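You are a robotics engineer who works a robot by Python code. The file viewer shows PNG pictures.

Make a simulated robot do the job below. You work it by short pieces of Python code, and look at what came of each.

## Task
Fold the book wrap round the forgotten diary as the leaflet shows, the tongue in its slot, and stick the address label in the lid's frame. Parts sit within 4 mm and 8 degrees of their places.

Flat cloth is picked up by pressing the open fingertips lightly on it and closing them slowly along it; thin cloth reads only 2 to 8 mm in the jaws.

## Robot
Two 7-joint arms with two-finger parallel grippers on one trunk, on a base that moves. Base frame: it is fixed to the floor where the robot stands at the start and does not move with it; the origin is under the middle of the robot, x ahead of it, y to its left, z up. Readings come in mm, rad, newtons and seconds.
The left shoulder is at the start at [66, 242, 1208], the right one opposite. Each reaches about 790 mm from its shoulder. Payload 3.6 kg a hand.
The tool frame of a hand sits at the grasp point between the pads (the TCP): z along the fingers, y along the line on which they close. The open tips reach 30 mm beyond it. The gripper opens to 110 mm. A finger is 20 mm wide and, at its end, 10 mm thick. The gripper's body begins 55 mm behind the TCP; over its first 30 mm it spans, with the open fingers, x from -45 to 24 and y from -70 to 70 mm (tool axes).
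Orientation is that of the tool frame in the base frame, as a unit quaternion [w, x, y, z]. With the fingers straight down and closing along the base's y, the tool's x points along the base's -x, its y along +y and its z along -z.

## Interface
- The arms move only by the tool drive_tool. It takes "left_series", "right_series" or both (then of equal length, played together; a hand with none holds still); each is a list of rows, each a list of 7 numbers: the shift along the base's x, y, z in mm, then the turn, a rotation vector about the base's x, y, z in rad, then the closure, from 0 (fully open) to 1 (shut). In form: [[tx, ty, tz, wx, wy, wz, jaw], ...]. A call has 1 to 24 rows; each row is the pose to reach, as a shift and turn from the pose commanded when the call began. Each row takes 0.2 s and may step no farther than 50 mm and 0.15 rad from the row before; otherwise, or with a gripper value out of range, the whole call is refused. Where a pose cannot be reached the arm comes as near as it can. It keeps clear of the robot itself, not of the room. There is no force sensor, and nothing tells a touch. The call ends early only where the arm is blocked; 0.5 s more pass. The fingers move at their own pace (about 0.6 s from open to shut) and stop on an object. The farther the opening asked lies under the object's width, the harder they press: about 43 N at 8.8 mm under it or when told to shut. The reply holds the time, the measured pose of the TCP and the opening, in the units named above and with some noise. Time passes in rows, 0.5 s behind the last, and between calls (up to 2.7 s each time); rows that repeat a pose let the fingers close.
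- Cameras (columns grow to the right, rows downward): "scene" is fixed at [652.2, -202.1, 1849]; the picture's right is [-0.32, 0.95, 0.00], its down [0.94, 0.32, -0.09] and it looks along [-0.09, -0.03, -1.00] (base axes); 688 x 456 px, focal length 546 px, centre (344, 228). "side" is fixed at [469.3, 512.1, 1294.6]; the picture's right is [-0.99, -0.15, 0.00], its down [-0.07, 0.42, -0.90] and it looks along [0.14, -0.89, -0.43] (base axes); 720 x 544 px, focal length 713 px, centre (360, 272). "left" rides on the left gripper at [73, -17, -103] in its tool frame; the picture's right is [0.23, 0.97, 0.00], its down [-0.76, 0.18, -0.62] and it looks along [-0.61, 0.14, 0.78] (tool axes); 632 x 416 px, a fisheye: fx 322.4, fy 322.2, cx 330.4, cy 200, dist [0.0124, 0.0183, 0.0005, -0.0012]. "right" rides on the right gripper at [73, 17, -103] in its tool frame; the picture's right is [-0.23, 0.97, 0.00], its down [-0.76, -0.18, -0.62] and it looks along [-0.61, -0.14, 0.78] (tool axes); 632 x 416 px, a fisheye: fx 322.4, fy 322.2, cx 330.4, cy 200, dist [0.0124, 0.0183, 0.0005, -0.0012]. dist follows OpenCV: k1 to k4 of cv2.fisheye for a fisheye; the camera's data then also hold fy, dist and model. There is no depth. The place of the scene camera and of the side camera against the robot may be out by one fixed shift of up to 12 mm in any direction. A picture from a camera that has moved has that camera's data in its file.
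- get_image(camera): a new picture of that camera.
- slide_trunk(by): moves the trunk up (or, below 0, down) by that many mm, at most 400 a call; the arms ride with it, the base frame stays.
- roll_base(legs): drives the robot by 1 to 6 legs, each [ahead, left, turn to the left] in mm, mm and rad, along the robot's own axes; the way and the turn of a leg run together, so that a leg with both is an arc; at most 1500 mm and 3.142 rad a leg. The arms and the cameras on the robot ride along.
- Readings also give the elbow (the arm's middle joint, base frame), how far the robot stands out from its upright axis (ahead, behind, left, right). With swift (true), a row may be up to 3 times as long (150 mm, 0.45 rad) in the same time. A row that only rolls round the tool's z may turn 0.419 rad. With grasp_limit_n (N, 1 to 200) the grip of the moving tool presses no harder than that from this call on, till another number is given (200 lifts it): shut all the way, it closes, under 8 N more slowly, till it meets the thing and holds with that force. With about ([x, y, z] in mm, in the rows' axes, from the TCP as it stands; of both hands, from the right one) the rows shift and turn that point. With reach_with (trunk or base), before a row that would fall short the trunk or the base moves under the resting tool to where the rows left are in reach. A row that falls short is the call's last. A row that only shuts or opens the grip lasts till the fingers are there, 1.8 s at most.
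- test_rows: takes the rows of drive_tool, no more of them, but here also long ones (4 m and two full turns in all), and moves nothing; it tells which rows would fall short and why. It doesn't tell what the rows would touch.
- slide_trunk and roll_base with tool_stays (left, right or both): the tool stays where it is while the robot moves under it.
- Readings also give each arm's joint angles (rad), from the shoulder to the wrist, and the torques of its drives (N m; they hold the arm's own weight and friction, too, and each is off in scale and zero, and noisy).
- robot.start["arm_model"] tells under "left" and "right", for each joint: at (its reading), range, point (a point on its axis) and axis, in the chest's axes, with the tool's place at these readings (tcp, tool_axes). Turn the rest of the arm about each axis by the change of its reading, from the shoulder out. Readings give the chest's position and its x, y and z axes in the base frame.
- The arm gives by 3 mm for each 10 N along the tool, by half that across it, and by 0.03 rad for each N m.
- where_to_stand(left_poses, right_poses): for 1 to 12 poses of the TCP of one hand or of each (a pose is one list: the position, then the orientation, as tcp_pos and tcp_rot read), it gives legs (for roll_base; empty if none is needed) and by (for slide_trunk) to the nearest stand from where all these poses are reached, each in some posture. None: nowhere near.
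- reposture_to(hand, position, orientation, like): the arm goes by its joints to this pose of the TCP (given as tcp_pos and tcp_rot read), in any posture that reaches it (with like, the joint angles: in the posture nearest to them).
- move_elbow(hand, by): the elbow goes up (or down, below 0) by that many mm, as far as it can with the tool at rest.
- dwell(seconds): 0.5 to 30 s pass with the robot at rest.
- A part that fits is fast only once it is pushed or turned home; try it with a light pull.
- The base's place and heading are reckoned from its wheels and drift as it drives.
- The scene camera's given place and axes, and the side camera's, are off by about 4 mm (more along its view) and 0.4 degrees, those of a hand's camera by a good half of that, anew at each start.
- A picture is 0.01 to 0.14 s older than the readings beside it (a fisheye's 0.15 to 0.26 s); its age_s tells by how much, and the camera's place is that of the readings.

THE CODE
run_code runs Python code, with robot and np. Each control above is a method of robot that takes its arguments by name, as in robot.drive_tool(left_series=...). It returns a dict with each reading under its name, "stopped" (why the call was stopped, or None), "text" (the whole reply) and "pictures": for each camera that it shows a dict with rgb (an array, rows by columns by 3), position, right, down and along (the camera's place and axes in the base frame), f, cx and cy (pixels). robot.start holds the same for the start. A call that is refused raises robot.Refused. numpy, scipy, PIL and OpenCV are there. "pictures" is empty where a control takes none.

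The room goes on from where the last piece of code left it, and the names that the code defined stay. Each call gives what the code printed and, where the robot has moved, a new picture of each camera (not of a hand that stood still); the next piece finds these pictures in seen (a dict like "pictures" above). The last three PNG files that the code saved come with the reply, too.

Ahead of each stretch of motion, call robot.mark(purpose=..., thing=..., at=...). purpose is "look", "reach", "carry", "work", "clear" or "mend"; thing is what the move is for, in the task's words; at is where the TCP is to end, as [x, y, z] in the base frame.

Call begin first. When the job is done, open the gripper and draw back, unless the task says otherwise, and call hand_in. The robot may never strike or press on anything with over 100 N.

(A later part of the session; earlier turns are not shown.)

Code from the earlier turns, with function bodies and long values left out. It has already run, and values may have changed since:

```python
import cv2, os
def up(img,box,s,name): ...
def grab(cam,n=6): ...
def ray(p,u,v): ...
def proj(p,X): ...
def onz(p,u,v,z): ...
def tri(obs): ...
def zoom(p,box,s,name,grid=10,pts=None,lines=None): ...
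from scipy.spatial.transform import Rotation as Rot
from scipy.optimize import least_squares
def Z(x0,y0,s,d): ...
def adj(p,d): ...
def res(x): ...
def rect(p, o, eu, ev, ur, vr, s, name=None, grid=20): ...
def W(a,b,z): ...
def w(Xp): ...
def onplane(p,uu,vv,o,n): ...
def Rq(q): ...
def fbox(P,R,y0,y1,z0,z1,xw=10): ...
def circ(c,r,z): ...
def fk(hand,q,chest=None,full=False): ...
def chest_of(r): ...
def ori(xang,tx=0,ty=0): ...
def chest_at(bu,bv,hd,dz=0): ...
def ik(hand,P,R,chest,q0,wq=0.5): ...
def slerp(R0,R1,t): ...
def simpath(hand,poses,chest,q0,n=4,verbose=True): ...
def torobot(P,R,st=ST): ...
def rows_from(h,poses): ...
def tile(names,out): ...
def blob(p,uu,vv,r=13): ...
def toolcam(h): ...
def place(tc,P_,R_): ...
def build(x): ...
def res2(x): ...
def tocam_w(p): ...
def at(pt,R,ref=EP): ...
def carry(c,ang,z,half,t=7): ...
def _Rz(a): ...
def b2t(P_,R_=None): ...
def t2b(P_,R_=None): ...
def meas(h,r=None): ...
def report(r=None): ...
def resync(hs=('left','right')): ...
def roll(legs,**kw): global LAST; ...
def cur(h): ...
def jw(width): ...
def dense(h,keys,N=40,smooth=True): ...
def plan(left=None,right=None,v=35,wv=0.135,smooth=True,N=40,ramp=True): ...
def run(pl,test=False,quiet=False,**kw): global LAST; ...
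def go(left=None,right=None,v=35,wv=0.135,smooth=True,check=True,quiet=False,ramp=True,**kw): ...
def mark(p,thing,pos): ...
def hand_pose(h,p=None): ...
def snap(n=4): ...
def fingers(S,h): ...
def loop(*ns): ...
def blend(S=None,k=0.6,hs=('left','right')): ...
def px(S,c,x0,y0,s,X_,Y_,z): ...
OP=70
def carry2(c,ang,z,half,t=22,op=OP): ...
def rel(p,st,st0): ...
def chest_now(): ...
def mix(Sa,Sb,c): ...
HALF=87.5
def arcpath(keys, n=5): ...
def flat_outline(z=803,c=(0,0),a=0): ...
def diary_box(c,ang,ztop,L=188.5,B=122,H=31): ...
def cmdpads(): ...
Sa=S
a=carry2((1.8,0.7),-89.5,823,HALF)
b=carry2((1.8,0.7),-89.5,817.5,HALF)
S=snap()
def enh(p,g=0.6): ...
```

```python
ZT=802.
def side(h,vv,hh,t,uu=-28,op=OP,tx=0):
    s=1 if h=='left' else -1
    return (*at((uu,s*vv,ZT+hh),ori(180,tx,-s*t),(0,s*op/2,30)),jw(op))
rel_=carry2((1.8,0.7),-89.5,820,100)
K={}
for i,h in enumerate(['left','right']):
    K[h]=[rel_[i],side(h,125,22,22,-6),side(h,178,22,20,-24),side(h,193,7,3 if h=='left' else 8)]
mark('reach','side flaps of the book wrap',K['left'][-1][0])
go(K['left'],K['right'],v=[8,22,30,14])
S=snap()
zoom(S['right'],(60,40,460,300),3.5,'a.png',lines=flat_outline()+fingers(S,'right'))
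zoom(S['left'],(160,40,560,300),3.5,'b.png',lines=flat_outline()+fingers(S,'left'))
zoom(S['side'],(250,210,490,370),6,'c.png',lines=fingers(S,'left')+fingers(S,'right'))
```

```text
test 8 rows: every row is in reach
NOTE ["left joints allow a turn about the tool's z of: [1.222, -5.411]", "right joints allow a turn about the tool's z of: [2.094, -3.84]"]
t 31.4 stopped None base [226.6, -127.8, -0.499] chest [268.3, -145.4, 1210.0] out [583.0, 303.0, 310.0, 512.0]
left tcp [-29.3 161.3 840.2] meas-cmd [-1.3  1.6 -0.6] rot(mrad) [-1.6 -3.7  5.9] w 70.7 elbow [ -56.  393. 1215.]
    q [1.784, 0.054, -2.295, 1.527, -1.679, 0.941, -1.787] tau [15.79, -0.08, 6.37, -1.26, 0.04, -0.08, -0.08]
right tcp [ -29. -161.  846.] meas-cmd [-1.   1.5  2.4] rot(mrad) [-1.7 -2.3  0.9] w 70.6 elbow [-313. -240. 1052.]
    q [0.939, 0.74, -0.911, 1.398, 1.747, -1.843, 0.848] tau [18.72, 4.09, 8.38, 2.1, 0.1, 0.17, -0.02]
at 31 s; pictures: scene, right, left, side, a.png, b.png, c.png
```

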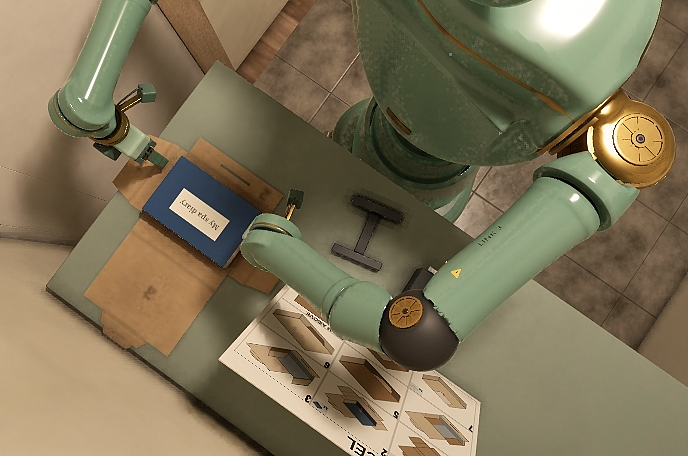

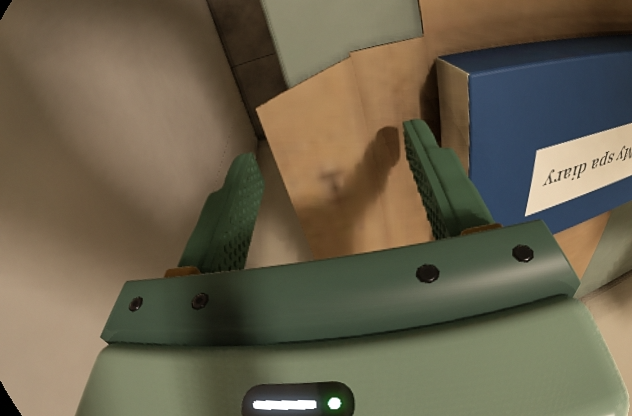

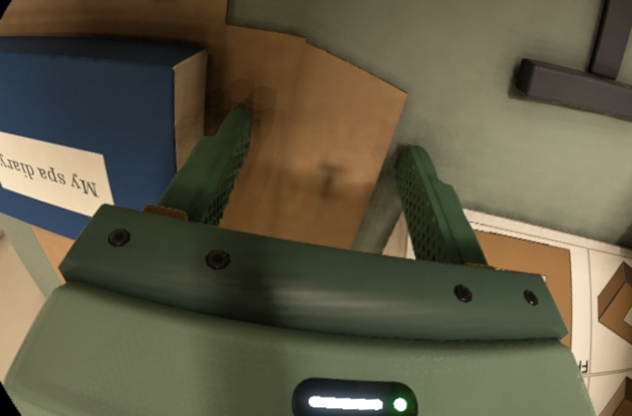

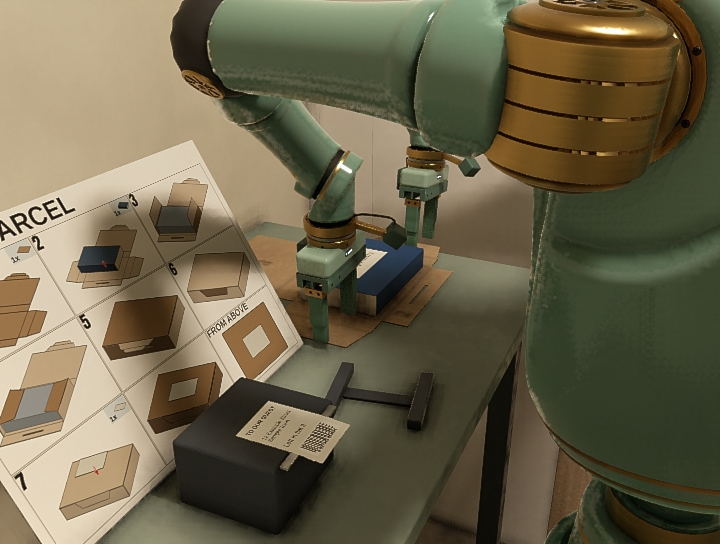

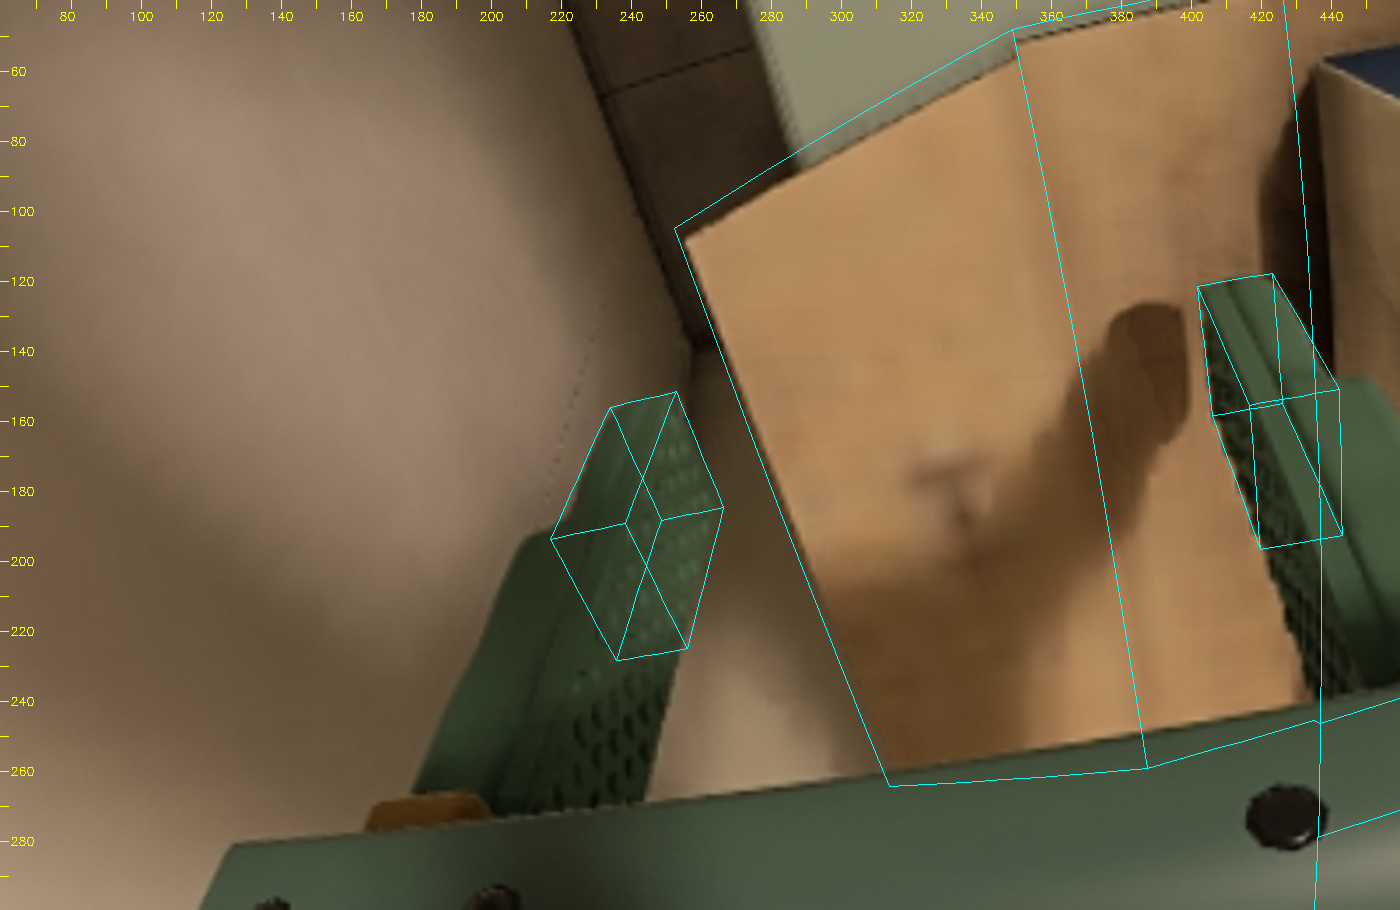

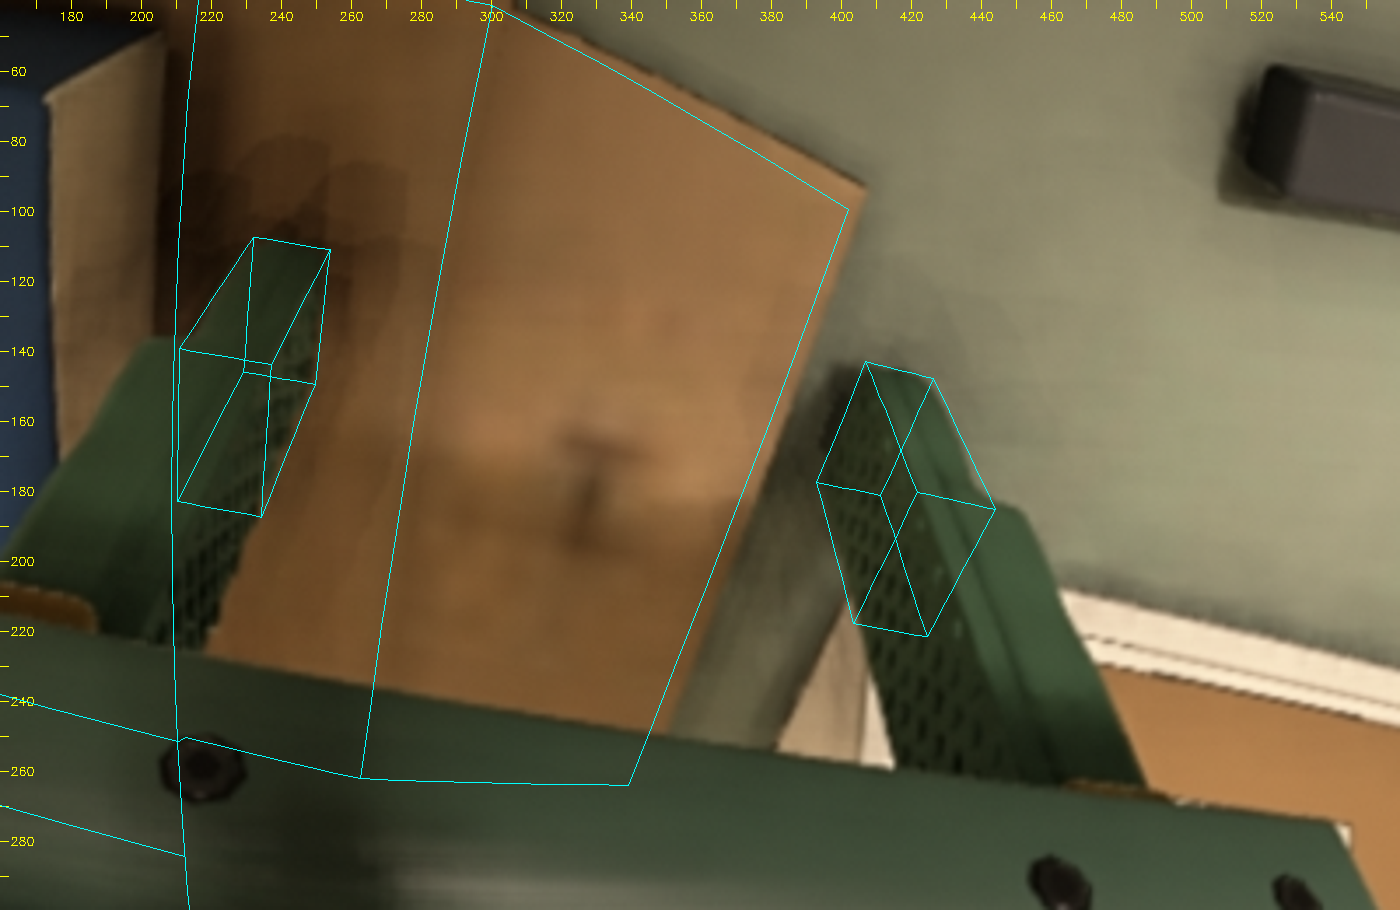

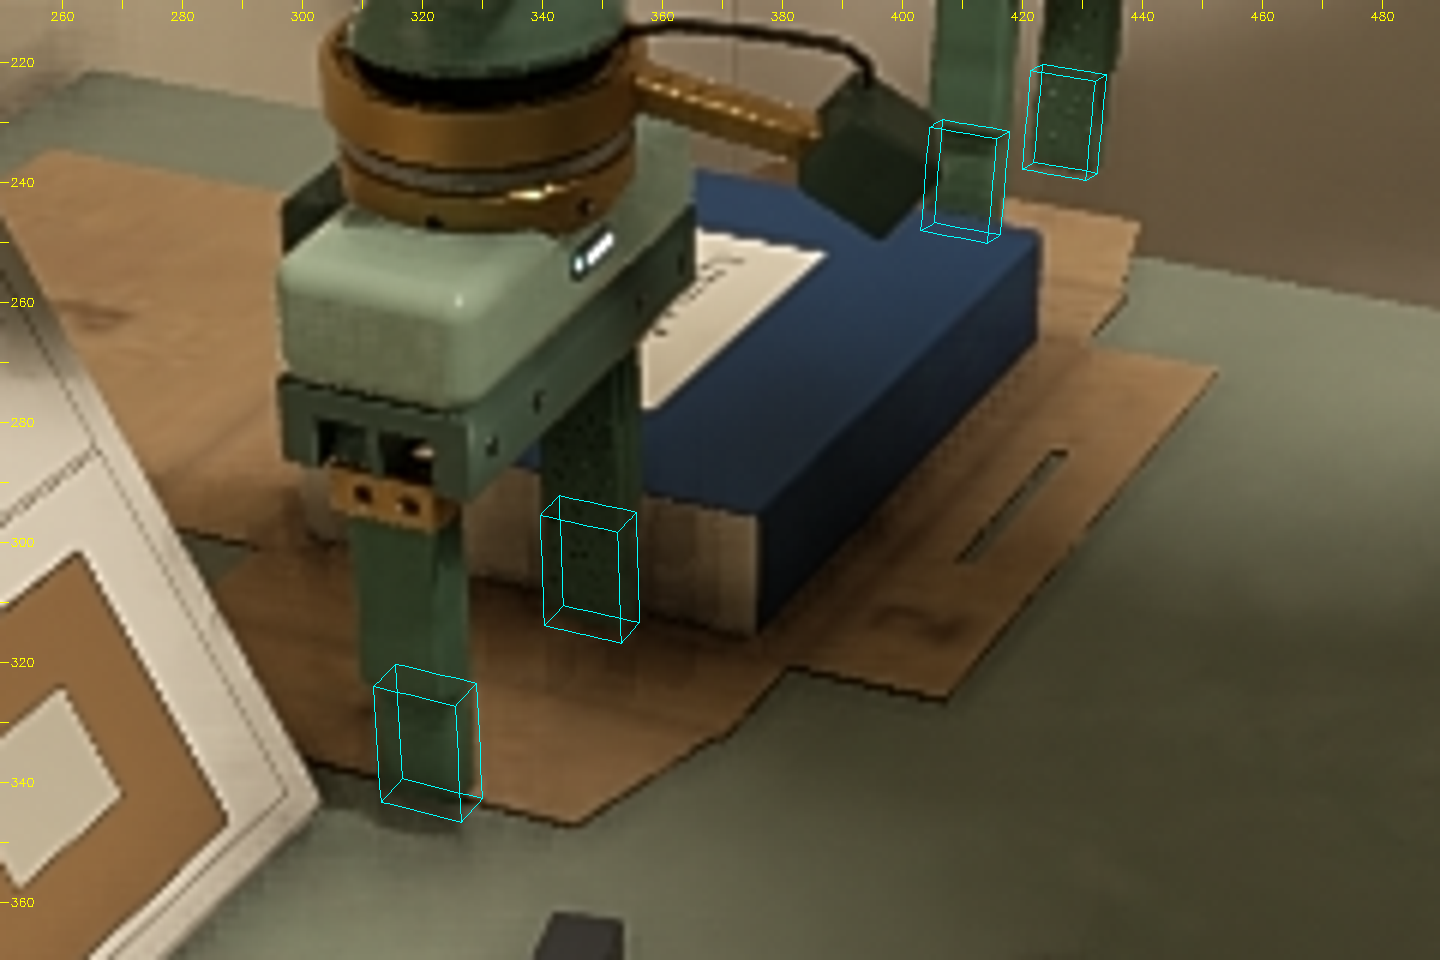

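```python
def padpt(S,h,which=None):
    s=which or (1 if h=='left' else -1); P_,R_=S[h]['hp']; return P_+R_@[0,s*S[h]['wd']/2,30]
eL=px(S,'left',160,40,3.5,790,420,803.5); eR=px(S,'right',60,40,3.5,752,405,803.5)
print('left edge',eL,'pad',padpt(S,'left'),' right edge',eR,'pad',padpt(S,'right'))
GAP={'left':padpt(S,'left')[1]-eL[1],'right':eR[1]-padpt(S,'right')[1]}; EDGE={h:193-GAP[h] for h in GAP}; print(GAP,EDGE)
def track(pa,pb,pts,win=21):
    """pts: [(u,v,z)] in picture pa; returns the camera's shift and turn between pa and pb"""
    ga=cv2.cvtColor(pa['rgb'],cv2.COLOR_RGB2GRAY); gb=cv2.cvtColor(pb['rgb'],cv2.COLOR_RGB2GRAY)
    X3=np.array([onz(pa,*p) for p in pts]); p0=np.array([p[:2] for p in pts],np.float32); g=proj(pb,X3).astype(np.float32)
    out=[]
    for a_,b_ in zip(p0,g):
        r_=win//2; T=cv2.getRectSubPix(ga,(win,win),tuple(map(float,a_))); I=cv2.getRectSubPix(gb,(win+24,win+24),tuple(map(float,b_)))
        m=cv2.matchTemplate(cv2.resize(I,None,fx=4,fy=4,interpolation=cv2.INTER_CUBIC),cv2.resize(T,None,fx=4,fy=4,interpolation=cv2.INTER_CUBIC),cv2.TM_CCOEFF_NORMED)
        _,mx,_,loc=cv2.minMaxLoc(m); out.append(b_+np.array(loc)/4-12)
    out=np.array(out)
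    dR=Rot.from_matrix(pb['hp'][1]@pa['hp'][1].T).as_rotvec()
    def f(d): return np.concatenate([(proj(adj(pa,d),X3)-out).ravel()/0.3,(d[3:]-dR)/0.005])
    s=least_squares(f,np.concatenate([pb['position']-pa['position'],dR]),loss='soft_l1'); d=s.x
    Rd=Rot.from_rotvec(d[3:]).as_matrix(); hp=(pa['position']+d[:3]+Rd@(pa['hp'][0]-pa['position']),Rd@pa['hp'][1])
    return hp,np.abs(s.fun[:-3]).max()*.3
Sa=S
mark('work','side flaps of the book wrap',side('left',104,20,20)[0])
go([side('left',EDGE['left']+2.5,-2.5,3)],[side('right',EDGE['right']+2.5,-3,8)],v=5,check=False)
S=snap()
PL=[(406,93,803.5),(306,38,803.5),(227,25,803.5),(520,62,817),(173,67,835),(110,200,835),(515,92,802)]
hp,err=track(Sa['left'],S['left'],PL); print('left moved',hp[0]+hp[1]@[0,35,30]-padpt(Sa,'left'),err)
zoom(enh(S['left']),(330,70,470,200),8,'a.png',lines=fingers(S,'left')); zoom(S['right'],(200,80,340,210),8,'b.png',lines=fingers(S,'right'))
```

```text
left edge [-25.3 188.6 803.5] pad [-29.8 193.9 809. ]  right edge [ -28.7 -184.2  803.5] pad [ -27.8 -192.1  811. ]
{'left': np.float64(5.299180815888803), 'right': np.float64(7.907174138736195)} {'left': np.float64(187.7008191841112), 'right': np.float64(185.0928258612638)}
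NOTE ["left joints allow a turn about the tool's z of: [1.222, -5.411]", "right joints allow a turn about the tool's z of: [2.094, -3.84]"]
t 32.5 stopped None base [226.6, -127.8, -0.499] chest [268.2, -145.0, 1210.1] out [581.0, 303.0, 310.0, 509.0]
left tcp [-28.  158.4 832.1] meas-cmd [0.  1.6 0.8] rot(mrad) [ 0.9 -7.4  4.1] w 70.8 elbow [ -56.  388. 1206.]
    q [1.759, 0.038, -2.3, 1.496, -1.681, 0.937, -1.794] tau [13.95, -1.04, 5.56, -0.59, 0.2, -0.3, 0.0]
right tcp [ -29.6 -156.2  834.2] meas-cmd [-1.6  0.9  0.6] rot(mrad) [-2.  -0.3  1. ] w 70.6 elbow [-313. -238. 1049.]
    q [0.923, 0.726, -0.916, 1.389, 1.719, -1.819, 0.84] tau [18.55, 4.83, 8.45, 2.52, 0.07, 0.17, 0.12]
left moved [ 0.6 -2.6 -8. ] 5.352303920465204
at 32 s; pictures: scene, right, left, side, a.png, b.png
```

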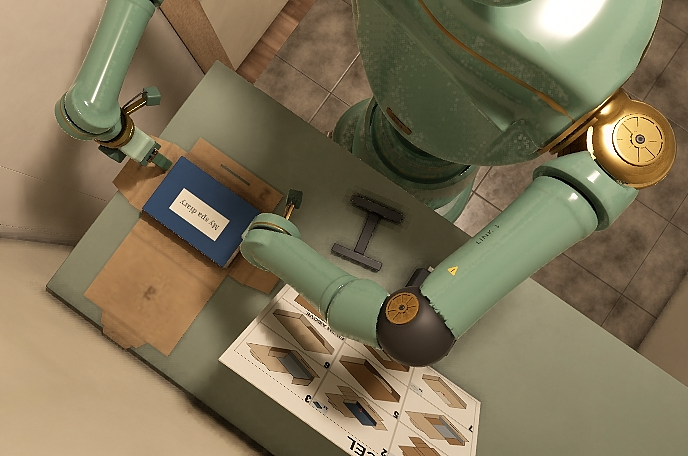

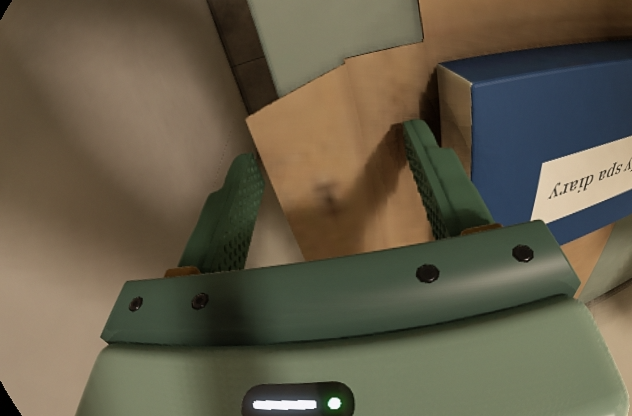

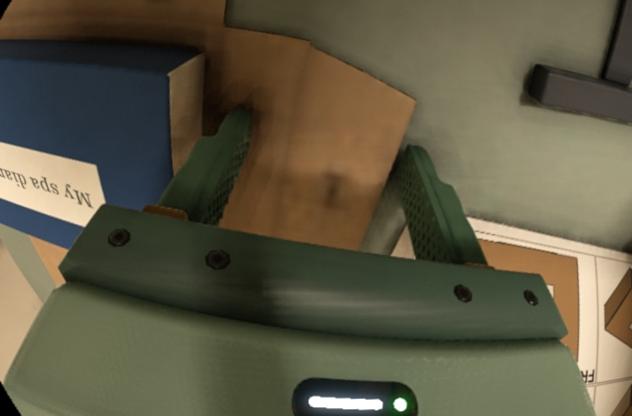

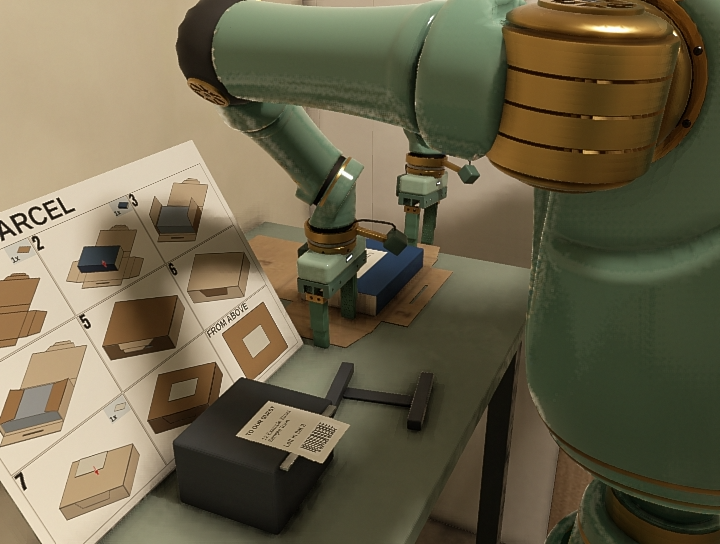

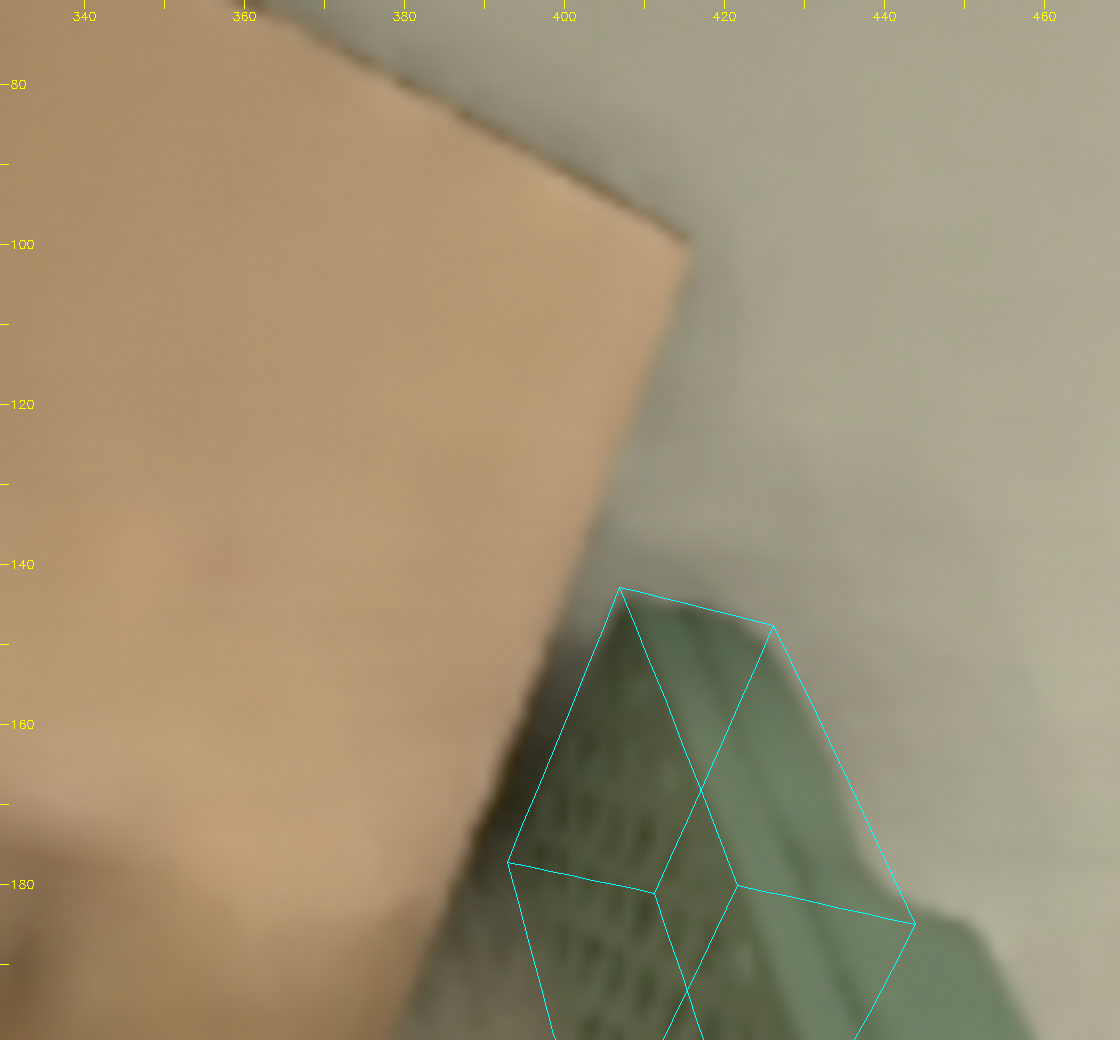

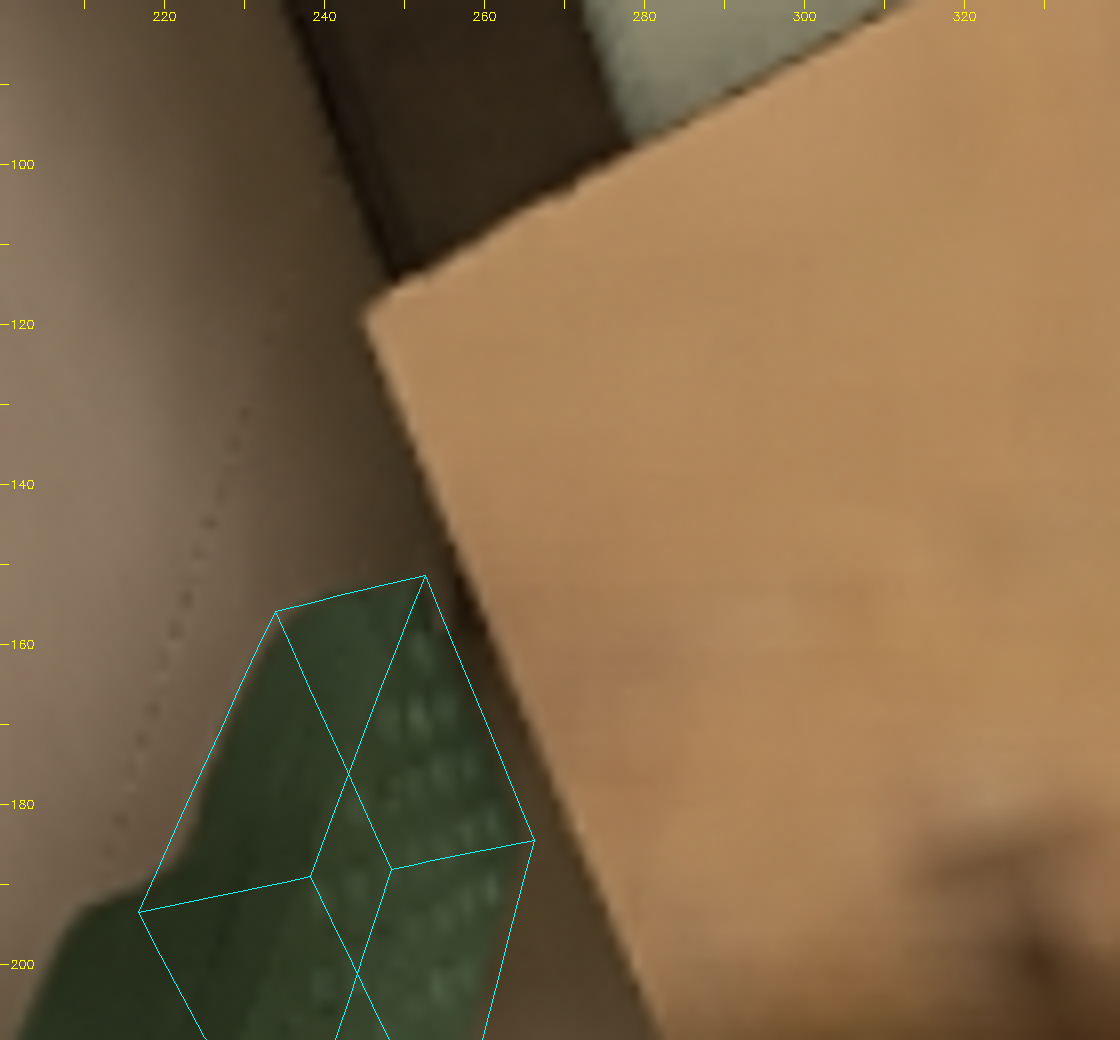

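```python
Sa=S
eL_,eR_=EDGE['left'],EDGE['right']
go([side('left',eL_-1.8,-2.5,3),side('left',eL_-2.3,3,3),side('left',eL_-4.2,13,6)],[side('right',eR_-1.5,-3,8),side('right',eR_-2.0,1.5,8),side('right',eR_-4,11,10)],v=[2.2,3,4],check=False)
S=snap()
zoom(enh(S['left']),(190,0,490,260),4,'a.png'); zoom(S['right'],(180,0,480,260),4,'b.png'); zoom(enh(S['side']),(250,210,490,370),5,'c.png')
```

```text
NOTE ["left joints allow a turn about the tool's z of: [1.222, -5.411]", "right joints allow a turn about the tool's z of: [2.094, -3.84]"]
t 35.0 stopped None base [226.6, -127.9, -0.499] chest [268.3, -145.4, 1210.0] out [582.0, 303.0, 311.0, 512.0]
left tcp [-29.2 153.7 850.3] meas-cmd [-1.2  1.9  1.8] rot(mrad) [ 4.9 -8.1  6. ] w 70.7 elbow [ -53.  400. 1220.]
    q [1.792, 0.075, -2.272, 1.553, -1.691, 0.909, -1.761] tau [15.42, 0.57, 6.05, -0.53, 0.06, -0.11, 0.01]
right tcp [ -28.6 -151.4  850. ] meas-cmd [-0.6  0.5  1.4] rot(mrad) [ 1.6 -0.8  0.7] w 70.8 elbow [-313. -237. 1053.]
    q [0.941, 0.738, -0.906, 1.408, 1.782, -1.843, 0.855] tau [18.73, 3.36, 8.63, 2.46, 0.76, 0.43, 0.08]
at 35 s; pictures: scene, right, left, side, a.png, b.png, c.png
```

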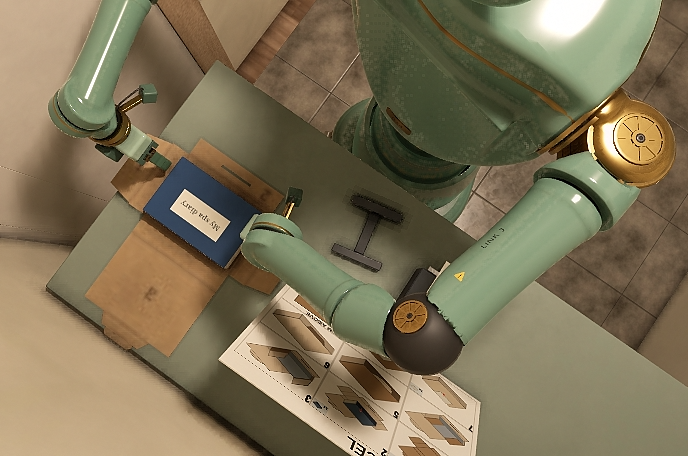

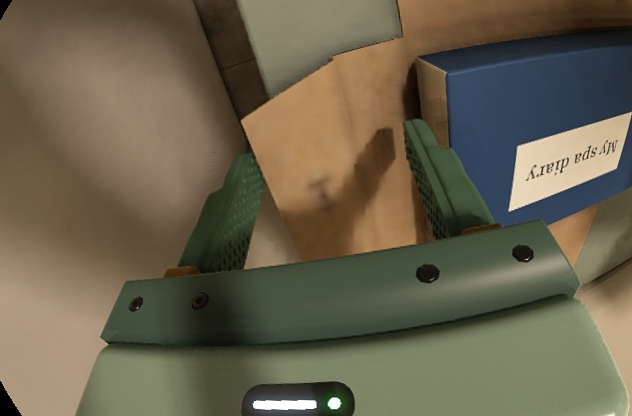

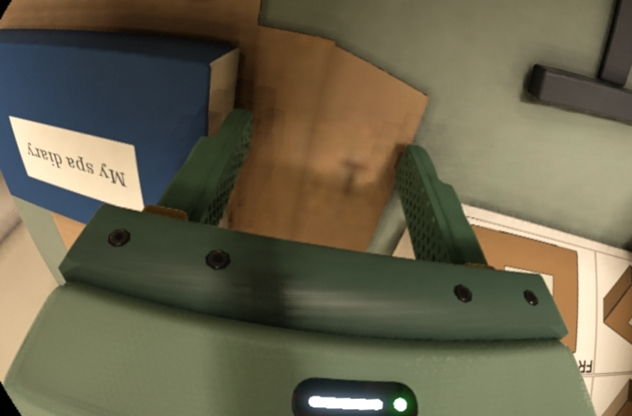

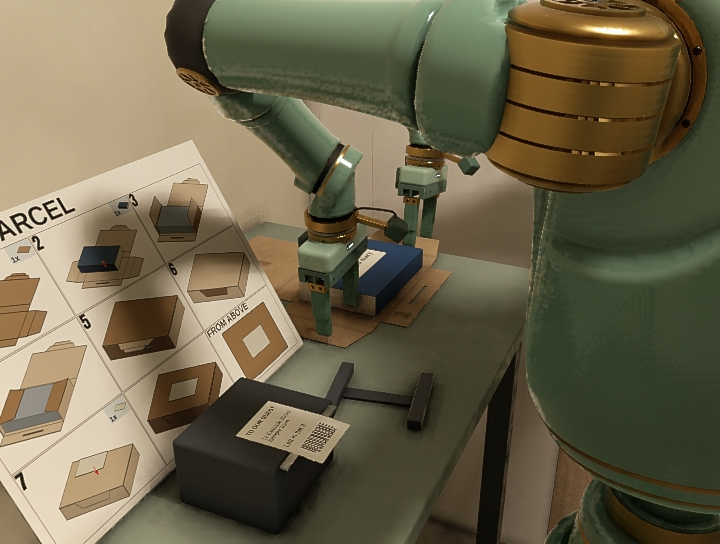

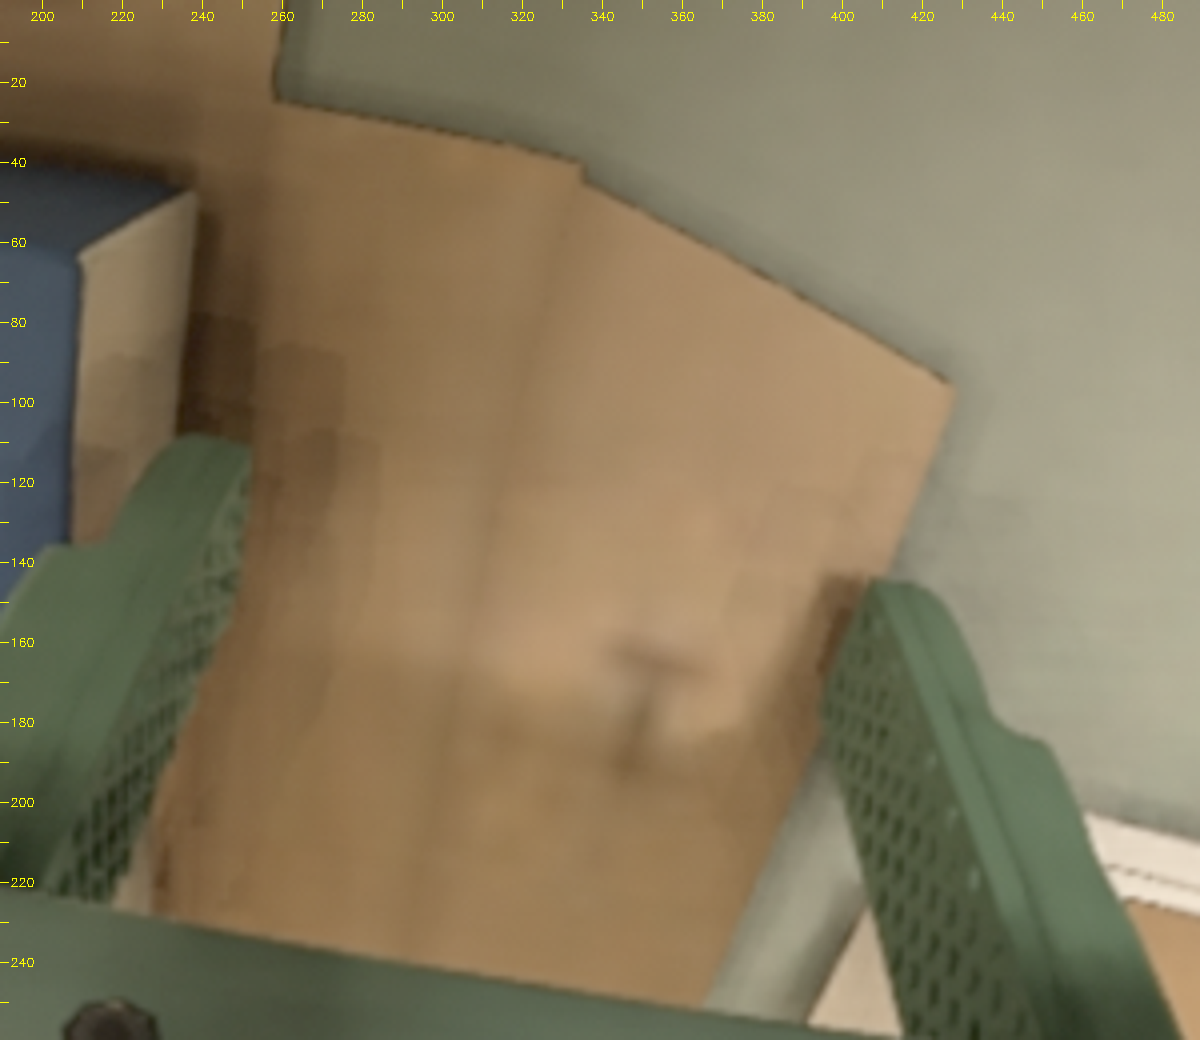

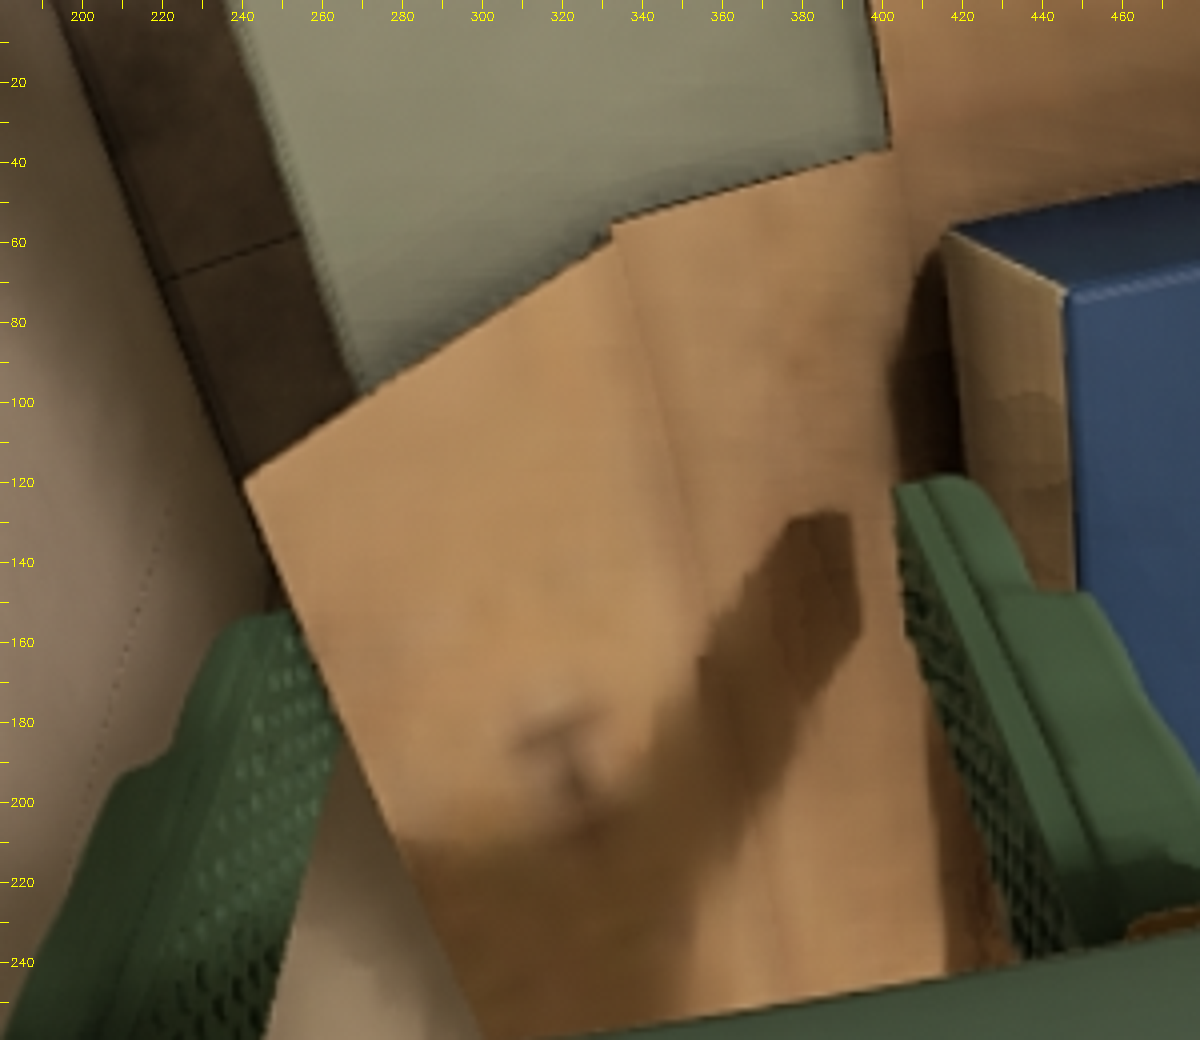

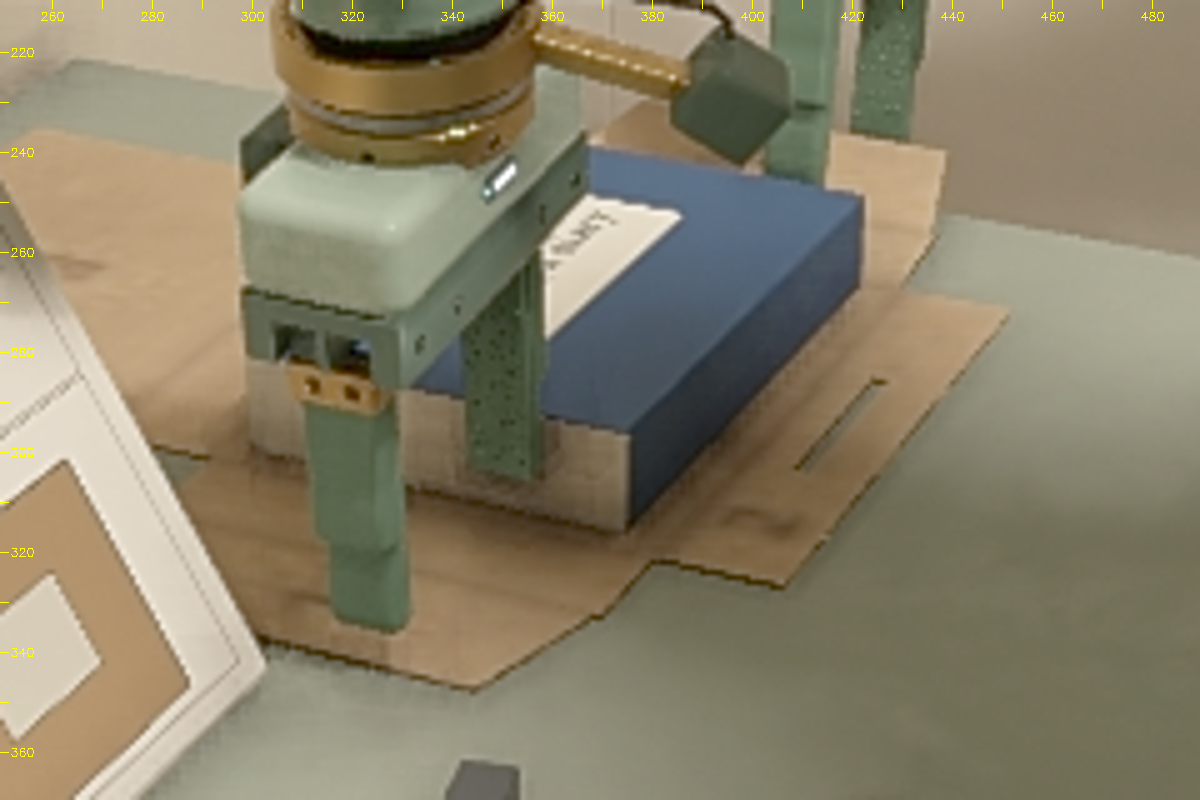

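```python
eL=px(S,'left',190,0,4,860,650,803); print(eL,padpt(S,'left'), px(S,'left',190,0,4,957,385,803))
eL_=float(eL[1]-0.6); print(eL_)
mark('mend','left side flap',side('left',eL_,0,3)[0])
go([side('left',eL_+2,7,3),side('left',eL_+2.2,-4.5,3),side('left',eL_-4,-4.5,3)],None,v=[6,5,2],check=False,smooth=False)
Sa=S; S=snap()
zoom(enh(S['left']),(330,70,470,200),8,'a.png'); zoom(mix(Sa,S,'right'),(180,0,480,260),3,'b.png'); zoom(mix(Sa,S,'side'),(250,210,490,370),5,'c.png')
```

```text
[-22.5 192.1 803. ] [-29.5 185.6 816.2] [-60.7 190.5 803. ]
191.4540179146425
NOTE ["left joints allow a turn about the tool's z of: [1.222, -5.411]"]
t 37.2 stopped None base [226.6, -127.8, -0.499] chest [266.7, -144.5, 1212.0] out [582.0, 303.0, 309.0, 512.0]
left tcp [-29.8 157.4 831.8] meas-cmd [-1.8  3.3  2.5] rot(mrad) [13.1 -7.6  4.1] w 71.5 elbow [ -57.  385. 1208.]
    q [1.758, 0.028, -2.3, 1.487, -1.681, 0.951, -1.798] tau [14.32, -3.07, 7.84, -0.87, 0.04, -1.23, 0.09]
right tcp [ -28.9 -150.9  850.2] meas-cmd [-0.9  0.9  1.6] rot(mrad) [ 1.6 -0.8  0.7] w 71.0 elbow [-313. -237. 1053.]
    q [0.941, 0.738, -0.906, 1.408, 1.782, -1.843, 0.855] tau [19.7, 3.49, 8.58, 2.61, 0.81, 0.5, 0.02]
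at 37 s; pictures: scene, left, side, a.png, b.png, c.png
```

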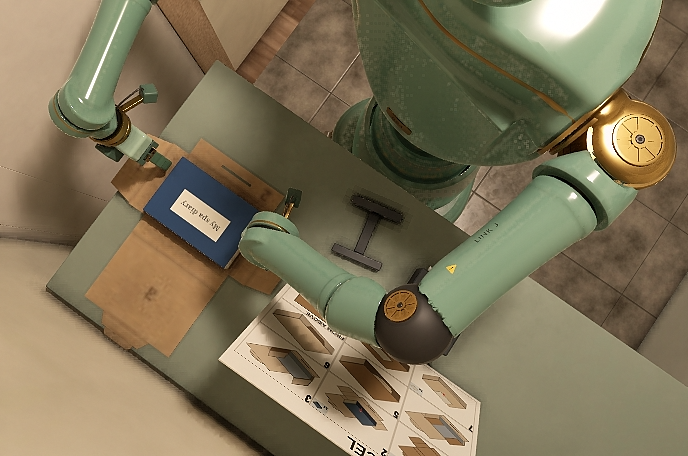

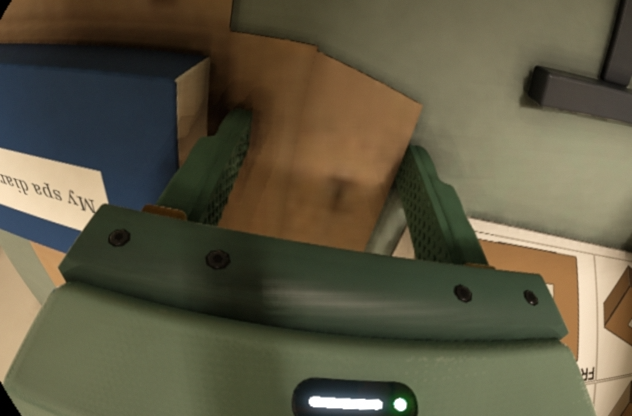

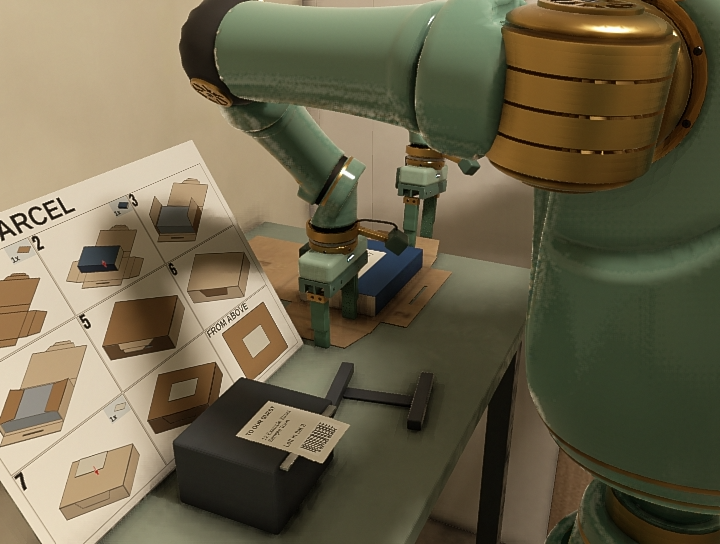

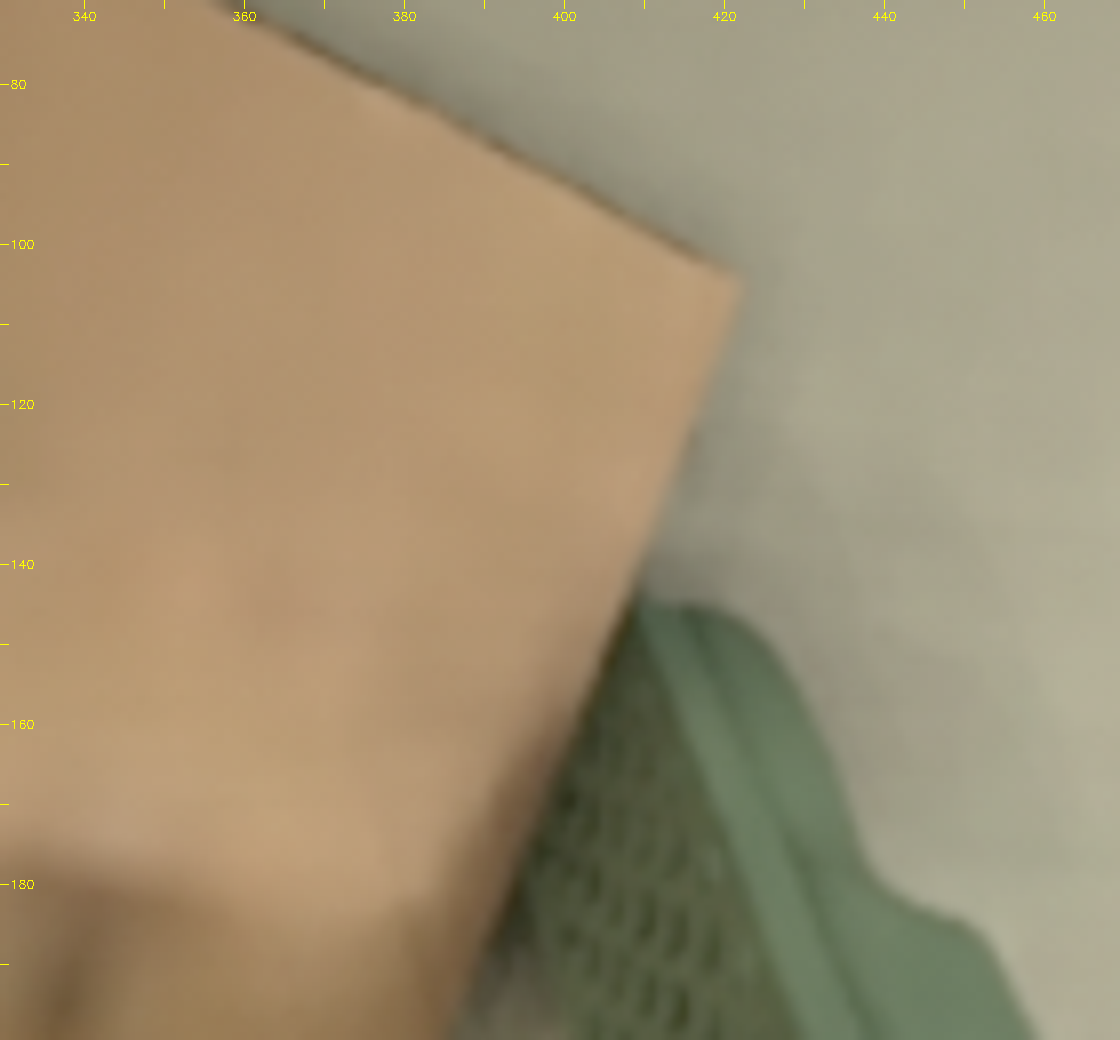

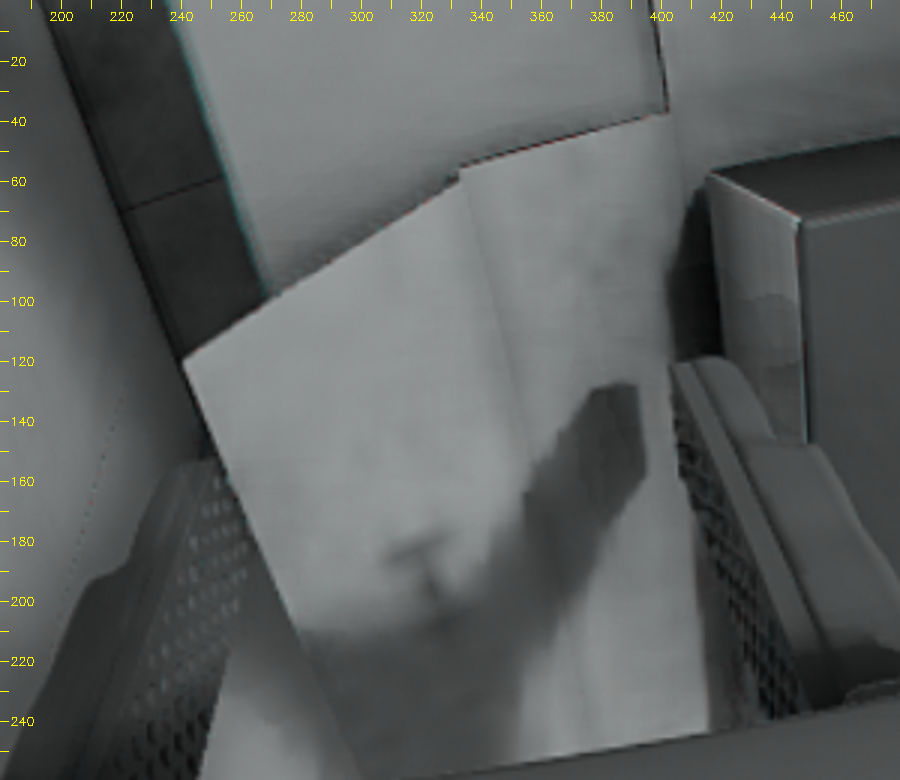

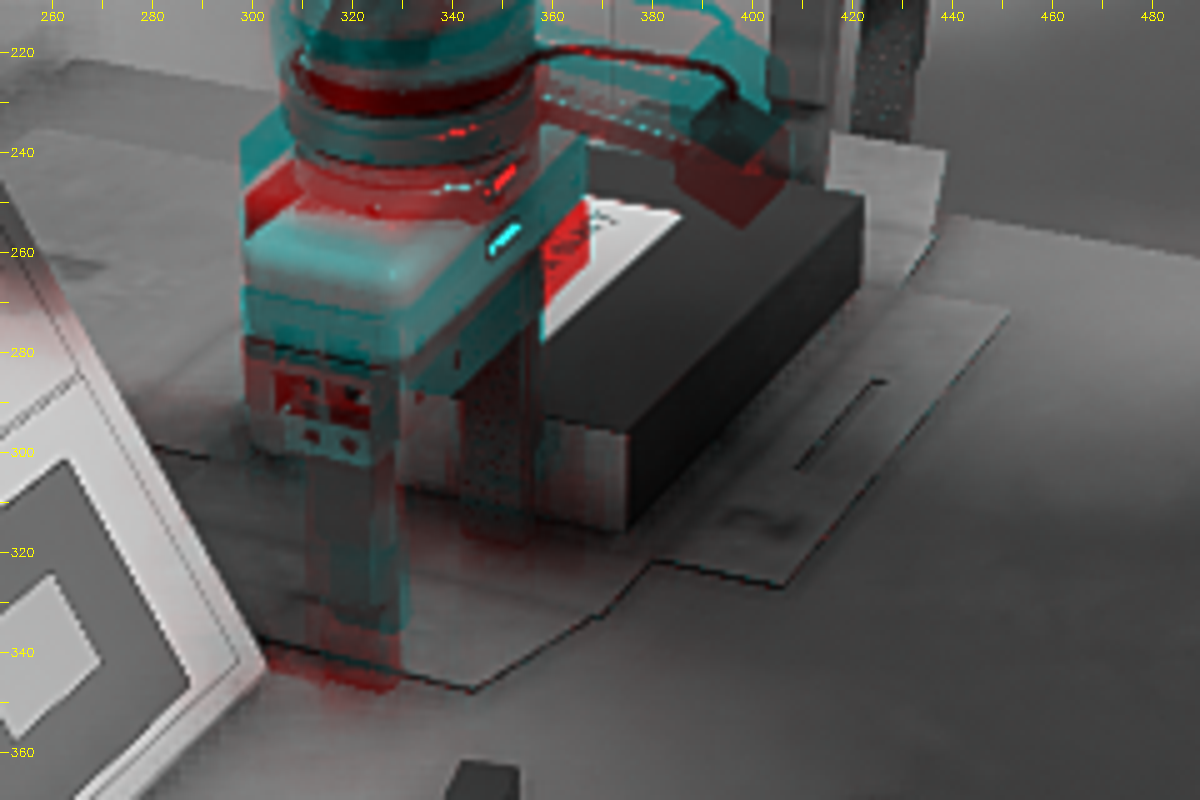

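```python
mark('work','left side flap',side('left',104,20,20)[0])
go([side('left',eL_-6,-4.5,3),side('left',eL_-6,-1,3),side('left',eL_-6.5,8,4)],None,v=[1.5,1.5,2.5],check=False,smooth=False,ramp=False)
Sa=S; S=snap()
zoom(enh(S['left']),(190,0,490,260),4,'a.png'); zoom(mix(Sa,S,'right'),(180,0,480,260),3,'b.png'); zoom(enh(S['side']),(250,210,490,370),5,'c.png')
```

```text
NOTE ["left joints allow a turn about the tool's z of: [1.222, -5.411]"]
t 39.3 stopped None base [226.6, -127.9, -0.499] chest [266.7, -145.0, 1212.0] out [582.0, 303.0, 310.0, 512.0]
left tcp [-30.4 156.4 841.8] meas-cmd [-2.4  4.2 -0.6] rot(mrad) [  4.8 -11.2   8.2] w 71.0 elbow [ -55.  391. 1218.]
    q [1.778, 0.047, -2.288, 1.522, -1.689, 0.937, -1.773] tau [15.33, -1.67, 7.95, -0.24, 0.07, -0.88, -0.03]
right tcp [ -27.7 -153.7  851.3] meas-cmd [ 0.3 -1.9  2.7] rot(mrad) [-2.6  0.6  0.8] w 70.9 elbow [-313. -241. 1054.]
    q [0.941, 0.74, -0.908, 1.408, 1.78, -1.845, 0.857] tau [18.41, 2.23, 8.26, 2.99, 1.49, 0.86, 0.12]
at 39 s; pictures: scene, left, side, a.png, b.png, c.png
```

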